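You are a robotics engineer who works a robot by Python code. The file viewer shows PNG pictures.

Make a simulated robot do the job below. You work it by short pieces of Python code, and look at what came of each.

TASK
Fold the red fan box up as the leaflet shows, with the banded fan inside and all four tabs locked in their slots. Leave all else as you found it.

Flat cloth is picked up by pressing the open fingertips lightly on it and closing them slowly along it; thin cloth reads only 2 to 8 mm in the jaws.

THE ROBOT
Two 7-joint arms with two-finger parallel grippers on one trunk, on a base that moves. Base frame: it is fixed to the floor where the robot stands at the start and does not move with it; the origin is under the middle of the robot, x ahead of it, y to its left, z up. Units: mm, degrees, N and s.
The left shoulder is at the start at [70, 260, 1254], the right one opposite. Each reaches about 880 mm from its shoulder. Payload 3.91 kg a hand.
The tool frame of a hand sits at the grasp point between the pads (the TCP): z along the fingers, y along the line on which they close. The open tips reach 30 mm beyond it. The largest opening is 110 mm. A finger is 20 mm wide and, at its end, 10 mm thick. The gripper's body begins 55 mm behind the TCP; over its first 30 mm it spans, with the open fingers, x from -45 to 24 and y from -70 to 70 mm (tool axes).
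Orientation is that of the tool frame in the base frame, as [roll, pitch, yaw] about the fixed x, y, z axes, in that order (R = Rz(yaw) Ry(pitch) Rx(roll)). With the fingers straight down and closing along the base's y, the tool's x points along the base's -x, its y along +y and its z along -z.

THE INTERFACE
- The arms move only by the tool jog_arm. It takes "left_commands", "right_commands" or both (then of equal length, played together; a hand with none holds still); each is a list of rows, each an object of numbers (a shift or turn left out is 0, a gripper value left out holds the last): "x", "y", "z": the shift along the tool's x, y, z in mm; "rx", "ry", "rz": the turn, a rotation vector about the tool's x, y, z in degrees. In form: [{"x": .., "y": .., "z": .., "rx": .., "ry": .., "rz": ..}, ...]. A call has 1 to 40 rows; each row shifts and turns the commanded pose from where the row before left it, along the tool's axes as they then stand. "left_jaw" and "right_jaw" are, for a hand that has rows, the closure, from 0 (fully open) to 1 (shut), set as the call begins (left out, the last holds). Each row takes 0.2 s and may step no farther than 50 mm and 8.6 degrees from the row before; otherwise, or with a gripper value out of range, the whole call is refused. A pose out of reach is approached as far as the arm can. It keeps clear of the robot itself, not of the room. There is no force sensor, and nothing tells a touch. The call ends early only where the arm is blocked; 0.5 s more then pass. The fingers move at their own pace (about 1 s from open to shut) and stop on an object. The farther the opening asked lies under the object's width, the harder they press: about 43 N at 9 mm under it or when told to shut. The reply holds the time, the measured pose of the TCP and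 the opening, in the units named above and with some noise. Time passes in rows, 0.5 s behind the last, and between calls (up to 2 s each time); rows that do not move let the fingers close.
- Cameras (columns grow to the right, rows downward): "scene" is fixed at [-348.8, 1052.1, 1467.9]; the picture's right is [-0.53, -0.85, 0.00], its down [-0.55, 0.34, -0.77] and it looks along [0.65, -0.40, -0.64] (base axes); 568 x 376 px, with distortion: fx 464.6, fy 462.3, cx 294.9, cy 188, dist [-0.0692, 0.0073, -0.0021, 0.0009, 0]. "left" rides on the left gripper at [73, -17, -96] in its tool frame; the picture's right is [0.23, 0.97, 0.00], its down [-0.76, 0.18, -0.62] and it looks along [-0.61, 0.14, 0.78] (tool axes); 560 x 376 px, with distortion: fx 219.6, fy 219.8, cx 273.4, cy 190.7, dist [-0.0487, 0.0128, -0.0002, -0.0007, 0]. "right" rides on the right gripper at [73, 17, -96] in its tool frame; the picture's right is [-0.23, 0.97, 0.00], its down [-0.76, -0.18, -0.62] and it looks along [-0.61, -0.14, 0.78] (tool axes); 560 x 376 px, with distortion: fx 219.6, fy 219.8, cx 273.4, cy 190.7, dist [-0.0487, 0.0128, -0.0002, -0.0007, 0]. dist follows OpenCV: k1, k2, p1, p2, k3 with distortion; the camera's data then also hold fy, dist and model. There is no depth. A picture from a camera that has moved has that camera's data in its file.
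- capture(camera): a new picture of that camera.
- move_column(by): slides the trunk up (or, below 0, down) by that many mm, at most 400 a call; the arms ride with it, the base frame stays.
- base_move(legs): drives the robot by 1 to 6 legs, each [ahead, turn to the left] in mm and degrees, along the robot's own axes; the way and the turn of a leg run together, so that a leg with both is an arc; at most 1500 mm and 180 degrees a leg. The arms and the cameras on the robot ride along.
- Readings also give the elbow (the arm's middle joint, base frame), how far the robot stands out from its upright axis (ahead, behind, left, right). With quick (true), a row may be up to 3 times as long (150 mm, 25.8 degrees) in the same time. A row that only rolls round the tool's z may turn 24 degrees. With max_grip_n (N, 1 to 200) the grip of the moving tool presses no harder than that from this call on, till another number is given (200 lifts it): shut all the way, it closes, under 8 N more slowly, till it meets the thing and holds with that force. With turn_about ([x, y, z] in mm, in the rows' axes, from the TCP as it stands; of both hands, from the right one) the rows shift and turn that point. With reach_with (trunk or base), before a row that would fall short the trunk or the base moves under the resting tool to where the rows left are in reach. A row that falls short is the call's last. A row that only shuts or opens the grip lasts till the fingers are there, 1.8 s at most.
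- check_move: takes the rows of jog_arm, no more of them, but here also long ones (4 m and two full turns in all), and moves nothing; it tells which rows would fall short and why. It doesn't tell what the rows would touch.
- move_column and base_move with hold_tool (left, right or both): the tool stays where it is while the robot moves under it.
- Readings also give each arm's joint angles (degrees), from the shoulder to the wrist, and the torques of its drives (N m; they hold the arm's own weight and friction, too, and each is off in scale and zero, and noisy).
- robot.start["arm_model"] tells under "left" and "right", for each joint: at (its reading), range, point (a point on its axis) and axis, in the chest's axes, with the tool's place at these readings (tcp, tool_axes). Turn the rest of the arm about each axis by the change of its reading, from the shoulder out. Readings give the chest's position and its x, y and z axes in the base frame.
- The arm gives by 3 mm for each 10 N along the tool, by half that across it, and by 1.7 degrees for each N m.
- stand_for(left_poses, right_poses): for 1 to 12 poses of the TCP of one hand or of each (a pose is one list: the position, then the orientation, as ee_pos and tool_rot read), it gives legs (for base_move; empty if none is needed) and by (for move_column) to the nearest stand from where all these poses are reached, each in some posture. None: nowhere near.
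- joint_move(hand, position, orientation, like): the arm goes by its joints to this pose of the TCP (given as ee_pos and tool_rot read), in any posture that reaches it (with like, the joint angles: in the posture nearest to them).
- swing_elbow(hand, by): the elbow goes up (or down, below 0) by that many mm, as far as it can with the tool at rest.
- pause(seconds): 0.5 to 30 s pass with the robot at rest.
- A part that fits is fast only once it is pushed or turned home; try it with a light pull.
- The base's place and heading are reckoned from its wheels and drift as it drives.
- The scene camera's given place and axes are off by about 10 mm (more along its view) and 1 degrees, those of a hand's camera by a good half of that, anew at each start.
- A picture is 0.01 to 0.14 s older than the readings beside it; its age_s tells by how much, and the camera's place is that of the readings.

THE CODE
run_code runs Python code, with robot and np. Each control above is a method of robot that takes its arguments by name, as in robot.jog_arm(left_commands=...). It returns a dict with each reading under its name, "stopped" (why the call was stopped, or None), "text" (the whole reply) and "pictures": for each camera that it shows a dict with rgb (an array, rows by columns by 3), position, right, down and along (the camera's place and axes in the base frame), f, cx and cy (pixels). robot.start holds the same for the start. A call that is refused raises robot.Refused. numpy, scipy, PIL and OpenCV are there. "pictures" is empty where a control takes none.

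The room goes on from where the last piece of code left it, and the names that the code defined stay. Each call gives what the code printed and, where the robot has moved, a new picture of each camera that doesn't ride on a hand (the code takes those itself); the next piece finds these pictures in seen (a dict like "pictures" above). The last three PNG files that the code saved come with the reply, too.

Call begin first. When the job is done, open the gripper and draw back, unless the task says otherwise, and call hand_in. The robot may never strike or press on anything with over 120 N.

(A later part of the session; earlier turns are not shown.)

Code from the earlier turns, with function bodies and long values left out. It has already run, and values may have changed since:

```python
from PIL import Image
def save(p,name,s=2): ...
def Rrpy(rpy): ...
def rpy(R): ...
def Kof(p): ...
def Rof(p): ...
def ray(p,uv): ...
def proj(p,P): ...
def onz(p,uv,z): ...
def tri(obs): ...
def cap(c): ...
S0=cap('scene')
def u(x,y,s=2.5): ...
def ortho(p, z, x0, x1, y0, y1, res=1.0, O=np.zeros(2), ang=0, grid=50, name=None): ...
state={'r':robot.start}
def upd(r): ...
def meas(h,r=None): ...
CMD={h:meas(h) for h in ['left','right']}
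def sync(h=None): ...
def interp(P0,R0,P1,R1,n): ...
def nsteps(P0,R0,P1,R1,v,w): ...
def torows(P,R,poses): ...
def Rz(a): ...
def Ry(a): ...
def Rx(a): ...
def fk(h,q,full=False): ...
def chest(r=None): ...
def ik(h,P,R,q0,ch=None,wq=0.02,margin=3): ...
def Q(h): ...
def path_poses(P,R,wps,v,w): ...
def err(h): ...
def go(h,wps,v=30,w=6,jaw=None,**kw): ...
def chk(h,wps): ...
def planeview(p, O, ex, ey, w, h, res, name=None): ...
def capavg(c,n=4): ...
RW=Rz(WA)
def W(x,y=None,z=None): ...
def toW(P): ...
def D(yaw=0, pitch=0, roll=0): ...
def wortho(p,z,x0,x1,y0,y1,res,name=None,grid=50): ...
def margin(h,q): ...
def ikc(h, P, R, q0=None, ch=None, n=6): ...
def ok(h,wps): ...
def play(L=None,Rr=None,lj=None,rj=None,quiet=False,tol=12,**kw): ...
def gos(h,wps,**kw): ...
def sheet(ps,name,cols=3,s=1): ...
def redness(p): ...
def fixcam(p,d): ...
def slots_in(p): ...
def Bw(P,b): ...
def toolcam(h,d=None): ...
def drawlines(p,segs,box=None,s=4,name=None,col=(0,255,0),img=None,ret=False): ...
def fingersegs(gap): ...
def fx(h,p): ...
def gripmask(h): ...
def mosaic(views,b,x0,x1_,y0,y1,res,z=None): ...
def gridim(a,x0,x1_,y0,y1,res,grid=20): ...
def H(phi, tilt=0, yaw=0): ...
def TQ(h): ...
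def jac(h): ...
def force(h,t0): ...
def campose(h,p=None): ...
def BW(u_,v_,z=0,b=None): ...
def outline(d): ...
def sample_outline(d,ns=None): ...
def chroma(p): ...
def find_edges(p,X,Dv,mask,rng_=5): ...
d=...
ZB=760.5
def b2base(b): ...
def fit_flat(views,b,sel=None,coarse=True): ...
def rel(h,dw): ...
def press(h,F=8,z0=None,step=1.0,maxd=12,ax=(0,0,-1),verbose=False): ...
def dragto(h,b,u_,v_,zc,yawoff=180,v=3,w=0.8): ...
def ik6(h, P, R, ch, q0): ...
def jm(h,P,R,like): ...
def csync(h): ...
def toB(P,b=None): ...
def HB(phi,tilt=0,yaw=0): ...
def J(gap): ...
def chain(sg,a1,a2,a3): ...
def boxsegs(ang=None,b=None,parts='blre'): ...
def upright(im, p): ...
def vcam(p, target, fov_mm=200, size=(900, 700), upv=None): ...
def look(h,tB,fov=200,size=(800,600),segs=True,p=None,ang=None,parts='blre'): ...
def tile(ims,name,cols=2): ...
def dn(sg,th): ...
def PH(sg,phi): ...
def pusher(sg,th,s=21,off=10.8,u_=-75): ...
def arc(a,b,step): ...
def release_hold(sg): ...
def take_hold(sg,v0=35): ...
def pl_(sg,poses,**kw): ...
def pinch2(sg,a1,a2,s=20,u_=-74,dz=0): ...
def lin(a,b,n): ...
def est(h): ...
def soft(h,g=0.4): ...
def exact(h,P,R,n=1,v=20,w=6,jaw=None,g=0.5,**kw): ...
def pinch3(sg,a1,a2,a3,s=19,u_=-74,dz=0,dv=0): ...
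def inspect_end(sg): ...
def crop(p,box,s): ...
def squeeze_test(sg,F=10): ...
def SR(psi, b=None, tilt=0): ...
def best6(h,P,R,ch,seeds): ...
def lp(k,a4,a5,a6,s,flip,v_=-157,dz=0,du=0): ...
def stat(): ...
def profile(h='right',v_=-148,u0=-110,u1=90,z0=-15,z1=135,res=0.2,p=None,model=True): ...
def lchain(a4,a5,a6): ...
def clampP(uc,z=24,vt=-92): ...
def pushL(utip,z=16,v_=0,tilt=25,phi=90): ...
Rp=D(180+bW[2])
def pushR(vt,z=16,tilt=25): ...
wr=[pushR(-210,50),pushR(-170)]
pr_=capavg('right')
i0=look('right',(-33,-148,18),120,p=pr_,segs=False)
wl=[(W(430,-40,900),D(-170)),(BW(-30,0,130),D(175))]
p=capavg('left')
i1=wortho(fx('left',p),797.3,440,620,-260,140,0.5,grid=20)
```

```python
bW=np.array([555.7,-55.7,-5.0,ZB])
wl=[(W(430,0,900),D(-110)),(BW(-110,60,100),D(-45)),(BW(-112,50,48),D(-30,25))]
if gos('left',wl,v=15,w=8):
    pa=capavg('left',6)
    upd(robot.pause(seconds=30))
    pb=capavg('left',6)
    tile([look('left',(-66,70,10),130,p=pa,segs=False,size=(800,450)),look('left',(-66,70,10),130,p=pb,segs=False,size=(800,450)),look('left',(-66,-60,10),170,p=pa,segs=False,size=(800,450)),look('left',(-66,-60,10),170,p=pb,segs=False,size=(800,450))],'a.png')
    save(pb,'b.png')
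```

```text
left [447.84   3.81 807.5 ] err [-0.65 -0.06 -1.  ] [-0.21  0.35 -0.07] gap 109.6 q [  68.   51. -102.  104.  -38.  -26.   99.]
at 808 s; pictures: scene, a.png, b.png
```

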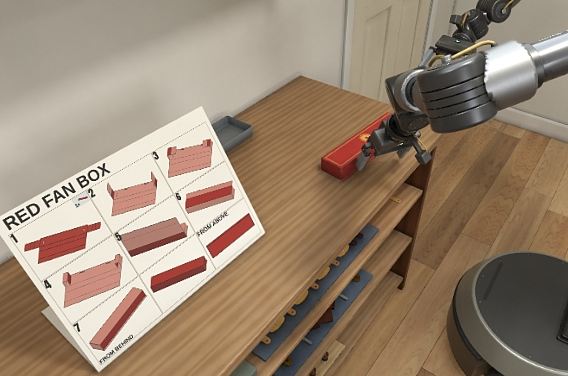

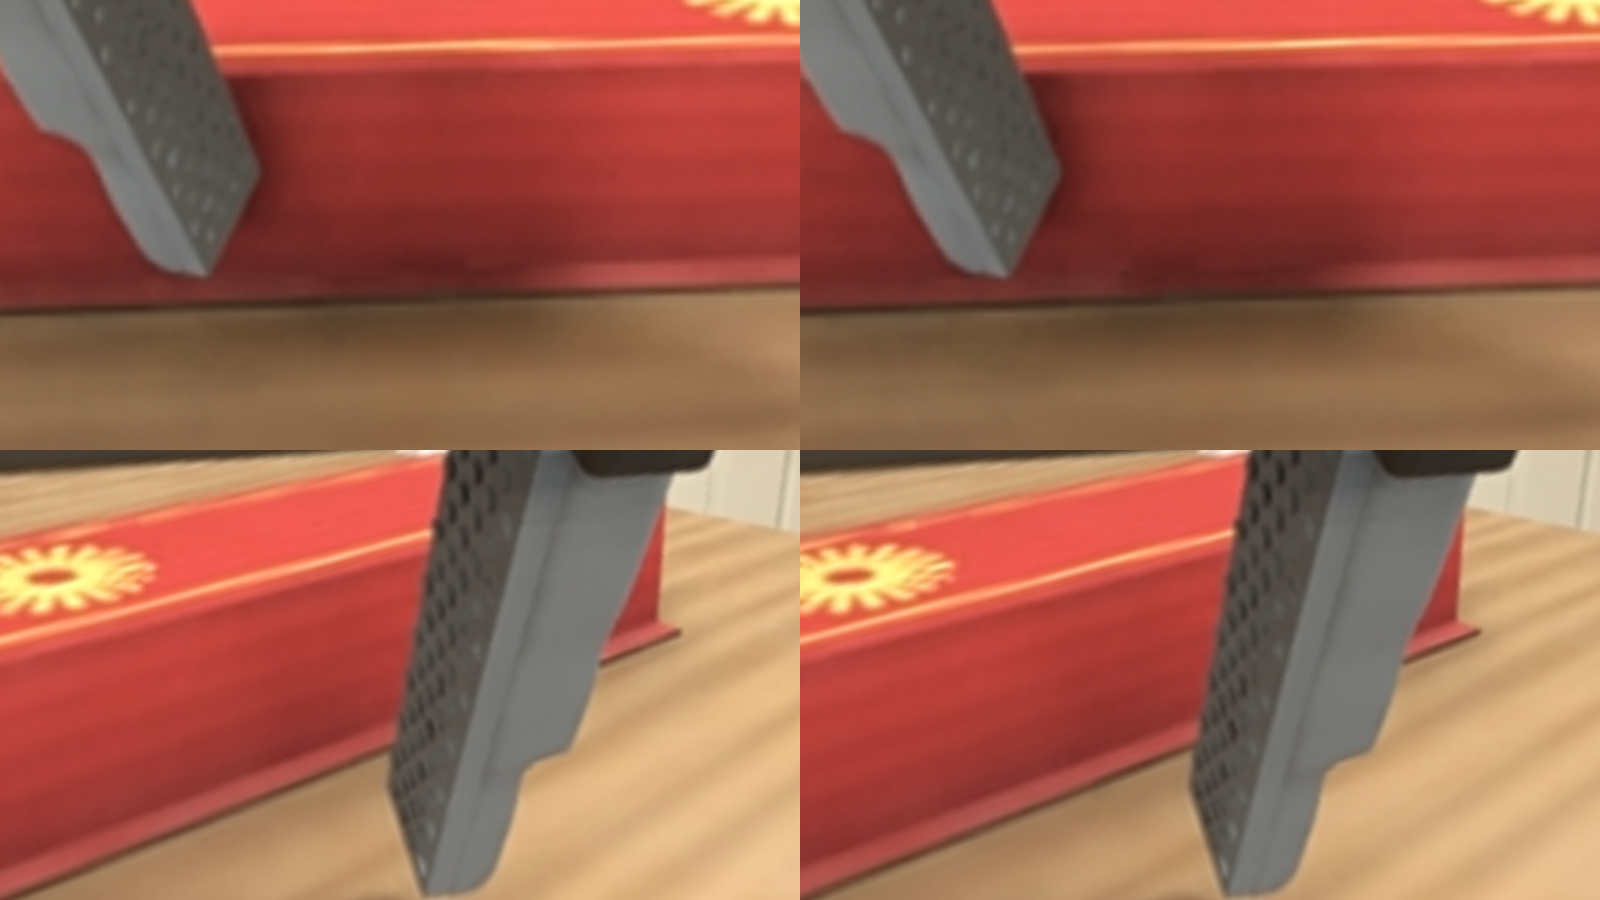

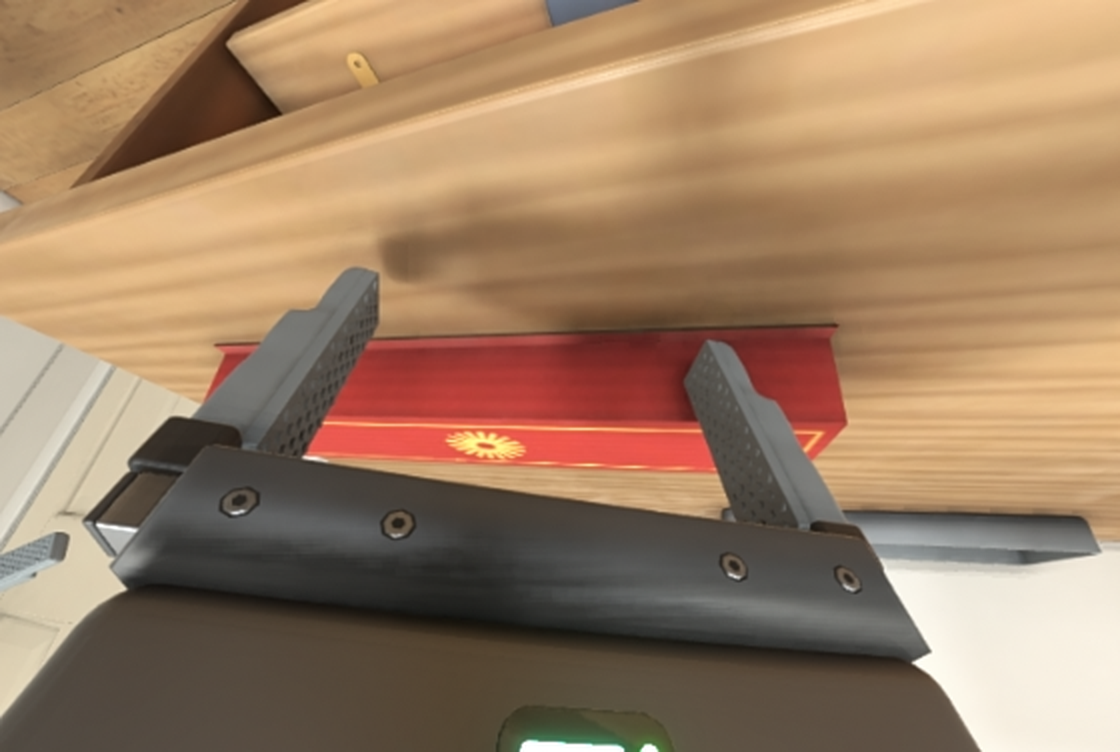

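```python
go('left',[(BW(-150,50,50),None)],v=6,quiet=True)
gos('left',[(BW(-150,-20,52),None)],v=12)
pc=capavg('left',6)
i0=look('left',(-66,-70,10),150,p=pc,segs=False,size=(800,450))
gos('left',[(BW(-150,30,120),D(-50,10)),(W(430,0,920),D(-120)),(BW(-30,0,150),D(175))],v=20,w=8)
p=capavg('left')
i1=wortho(fx('left',p),797.3,440,620,-260,140,0.5,grid=20)
gos('left',[(W(330,80,980),D(-120))],v=25,w=8)
gos('right',[(W(400,-460,930),SR(90,tilt=25))],v=20)
S1=cap('scene')
d=np.abs(S1['rgb'].astype(int)-S0['rgb'].astype(int)).sum(-1)
i2=Image.fromarray(S1['rgb']).resize((800,530),Image.LANCZOS); i3=Image.fromarray(np.clip(d*2,0,255).astype(np.uint8)).convert('RGB').resize((800,530))
tile([i0,i1,i2,i3],'a.png')
print(state['r']['left_finger_gap'],state['r']['right_finger_gap'])
```

```text
Traceback (most recent call last):
  File "code95", line 3, in <module>
    gos('left',[(BW(-150,-20,52),None)],v=12)
    ~~~^^^^^^^^^^^^^^^^^^^^^^^^^^^^^^^^^^^^^^
  File "code15", line 27, in gos
    return ok(h,wps) and go(h,wps,**kw)
           ~~^^^^^^^
  File "code13", line 3, in ok
    r=robot.check_move(**{h+'_commands':torows(*CMD[h],[(np.array(p,float),R) for p,R in wps])})
                                        ~~~~~~^^^^^^^^^^^^^^^^^^^^^^^^^^^^^^^^^^^^^^^^^^^^^^^^
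  File "code4", line 26, in torows
    dd=R.T@(P1-P); rv=np.degrees(Rot.from_matrix(R.T@R1).as_rotvec())
                                                 ~~~^~~
ValueError: matmul: Input operand 1 does not have enough dimensions (has 0, gufunc core with signature (n?,k),(k,m?)->(n?,m?) requires 1)
at 809 s; pictures: scene
```

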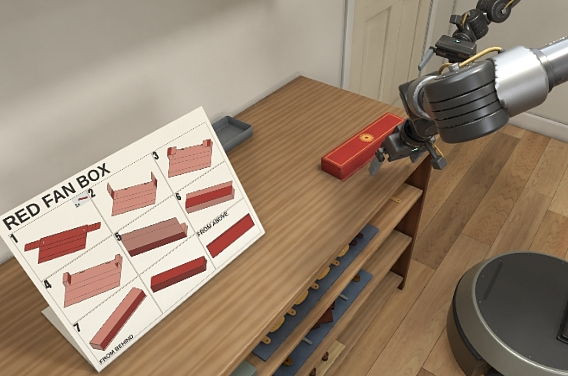

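```python
gos('left',[(BW(-150,-20,52),CMD['left'][1])],v=12)
pc=capavg('left',6)
i0=look('left',(-66,-70,10),150,p=pc,segs=False,size=(800,450))
gos('left',[(BW(-150,30,120),D(-50,10)),(W(430,0,920),D(-120)),(BW(-30,0,150),D(175))],v=20,w=8)
p=capavg('left')
i1=wortho(fx('left',p),797.3,440,620,-260,140,0.5,grid=20)
gos('left',[(W(330,80,980),D(-120))],v=25,w=8)
gos('right',[(W(400,-460,930),SR(90,tilt=25))],v=20)
S1=cap('scene')
d=np.abs(S1['rgb'].astype(int)-S0['rgb'].astype(int)).sum(-1)
i2=Image.fromarray(S1['rgb']).resize((800,530),Image.LANCZOS); i3=Image.fromarray(np.clip(d*2,0,255).astype(np.uint8)).convert('RGB').resize((800,530))
tile([i0,i1,i2,i3],'a.png')
print(state['r']['left_finger_gap'],state['r']['right_finger_gap'])
```

```text
left [403.37 -64.07 812.2 ] err [-1.16 -1.52 -0.3 ] [-0.19  0.22 -0.03] gap 109.6 q [  67.   45. -102.  113.  -43.  -38.  110.]
left [525.18 -54.61 910.3 ] err [-0.63 -1.53 -0.2 ] [-0.3   0.03  0.1 ] gap 109.6 q [  95.   22. -120.   79.  -64.   10.  -37.]
left [327.48  76.17 981.  ] err [-2.52 -3.83  1.  ] [-0.01 -0.22  0.1 ] gap 109.6 q [ 108.   57. -118.  130.  -74.   -0.   39.]
right [ 399.25 -459.74  930.6 ] err [-0.75  0.26  0.6 ] [ 0.01  0.13 -0.13] gap 110.0 q [  82.   54. -124.  109.    2.   21. -121.]
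109.6 110.0
at 820 s; pictures: scene, a.png
```

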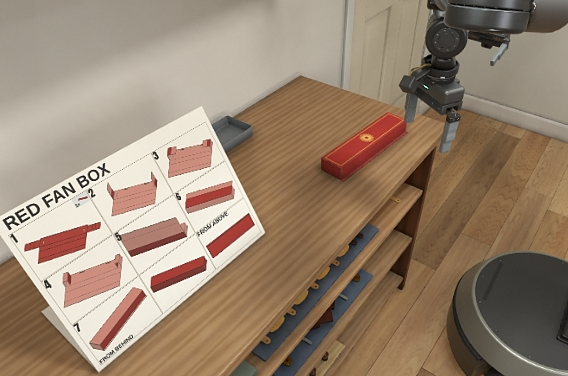

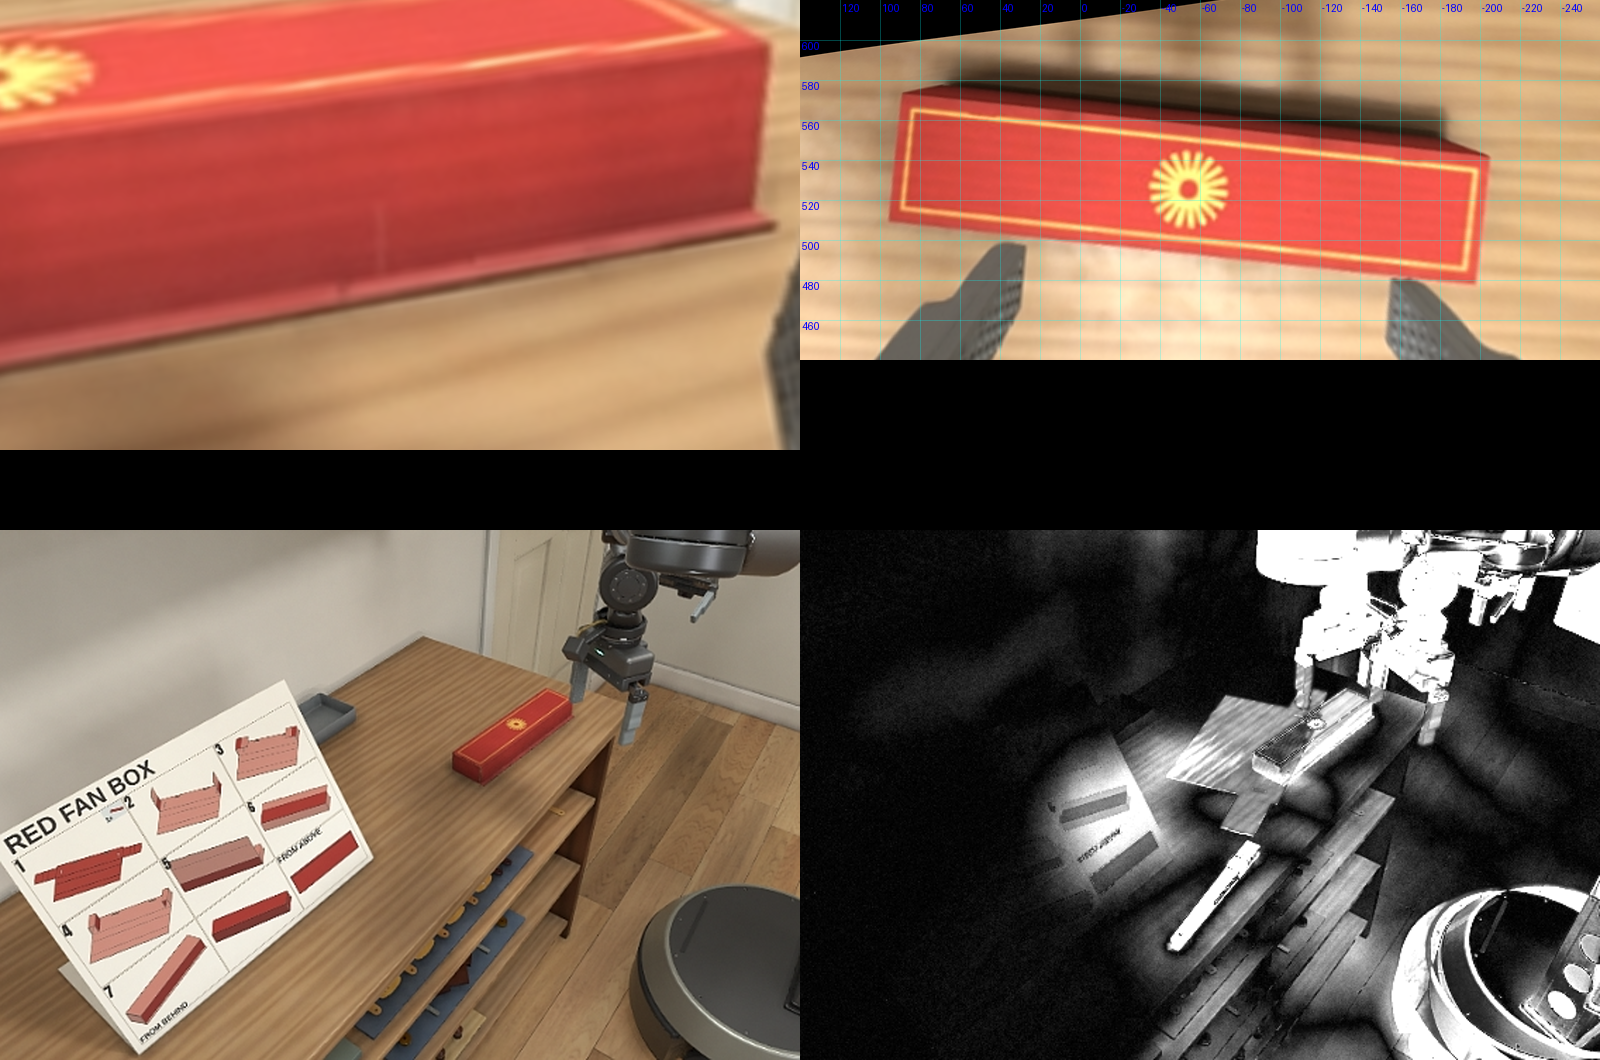

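Request:
hand_in()

```text
Handed in.
```

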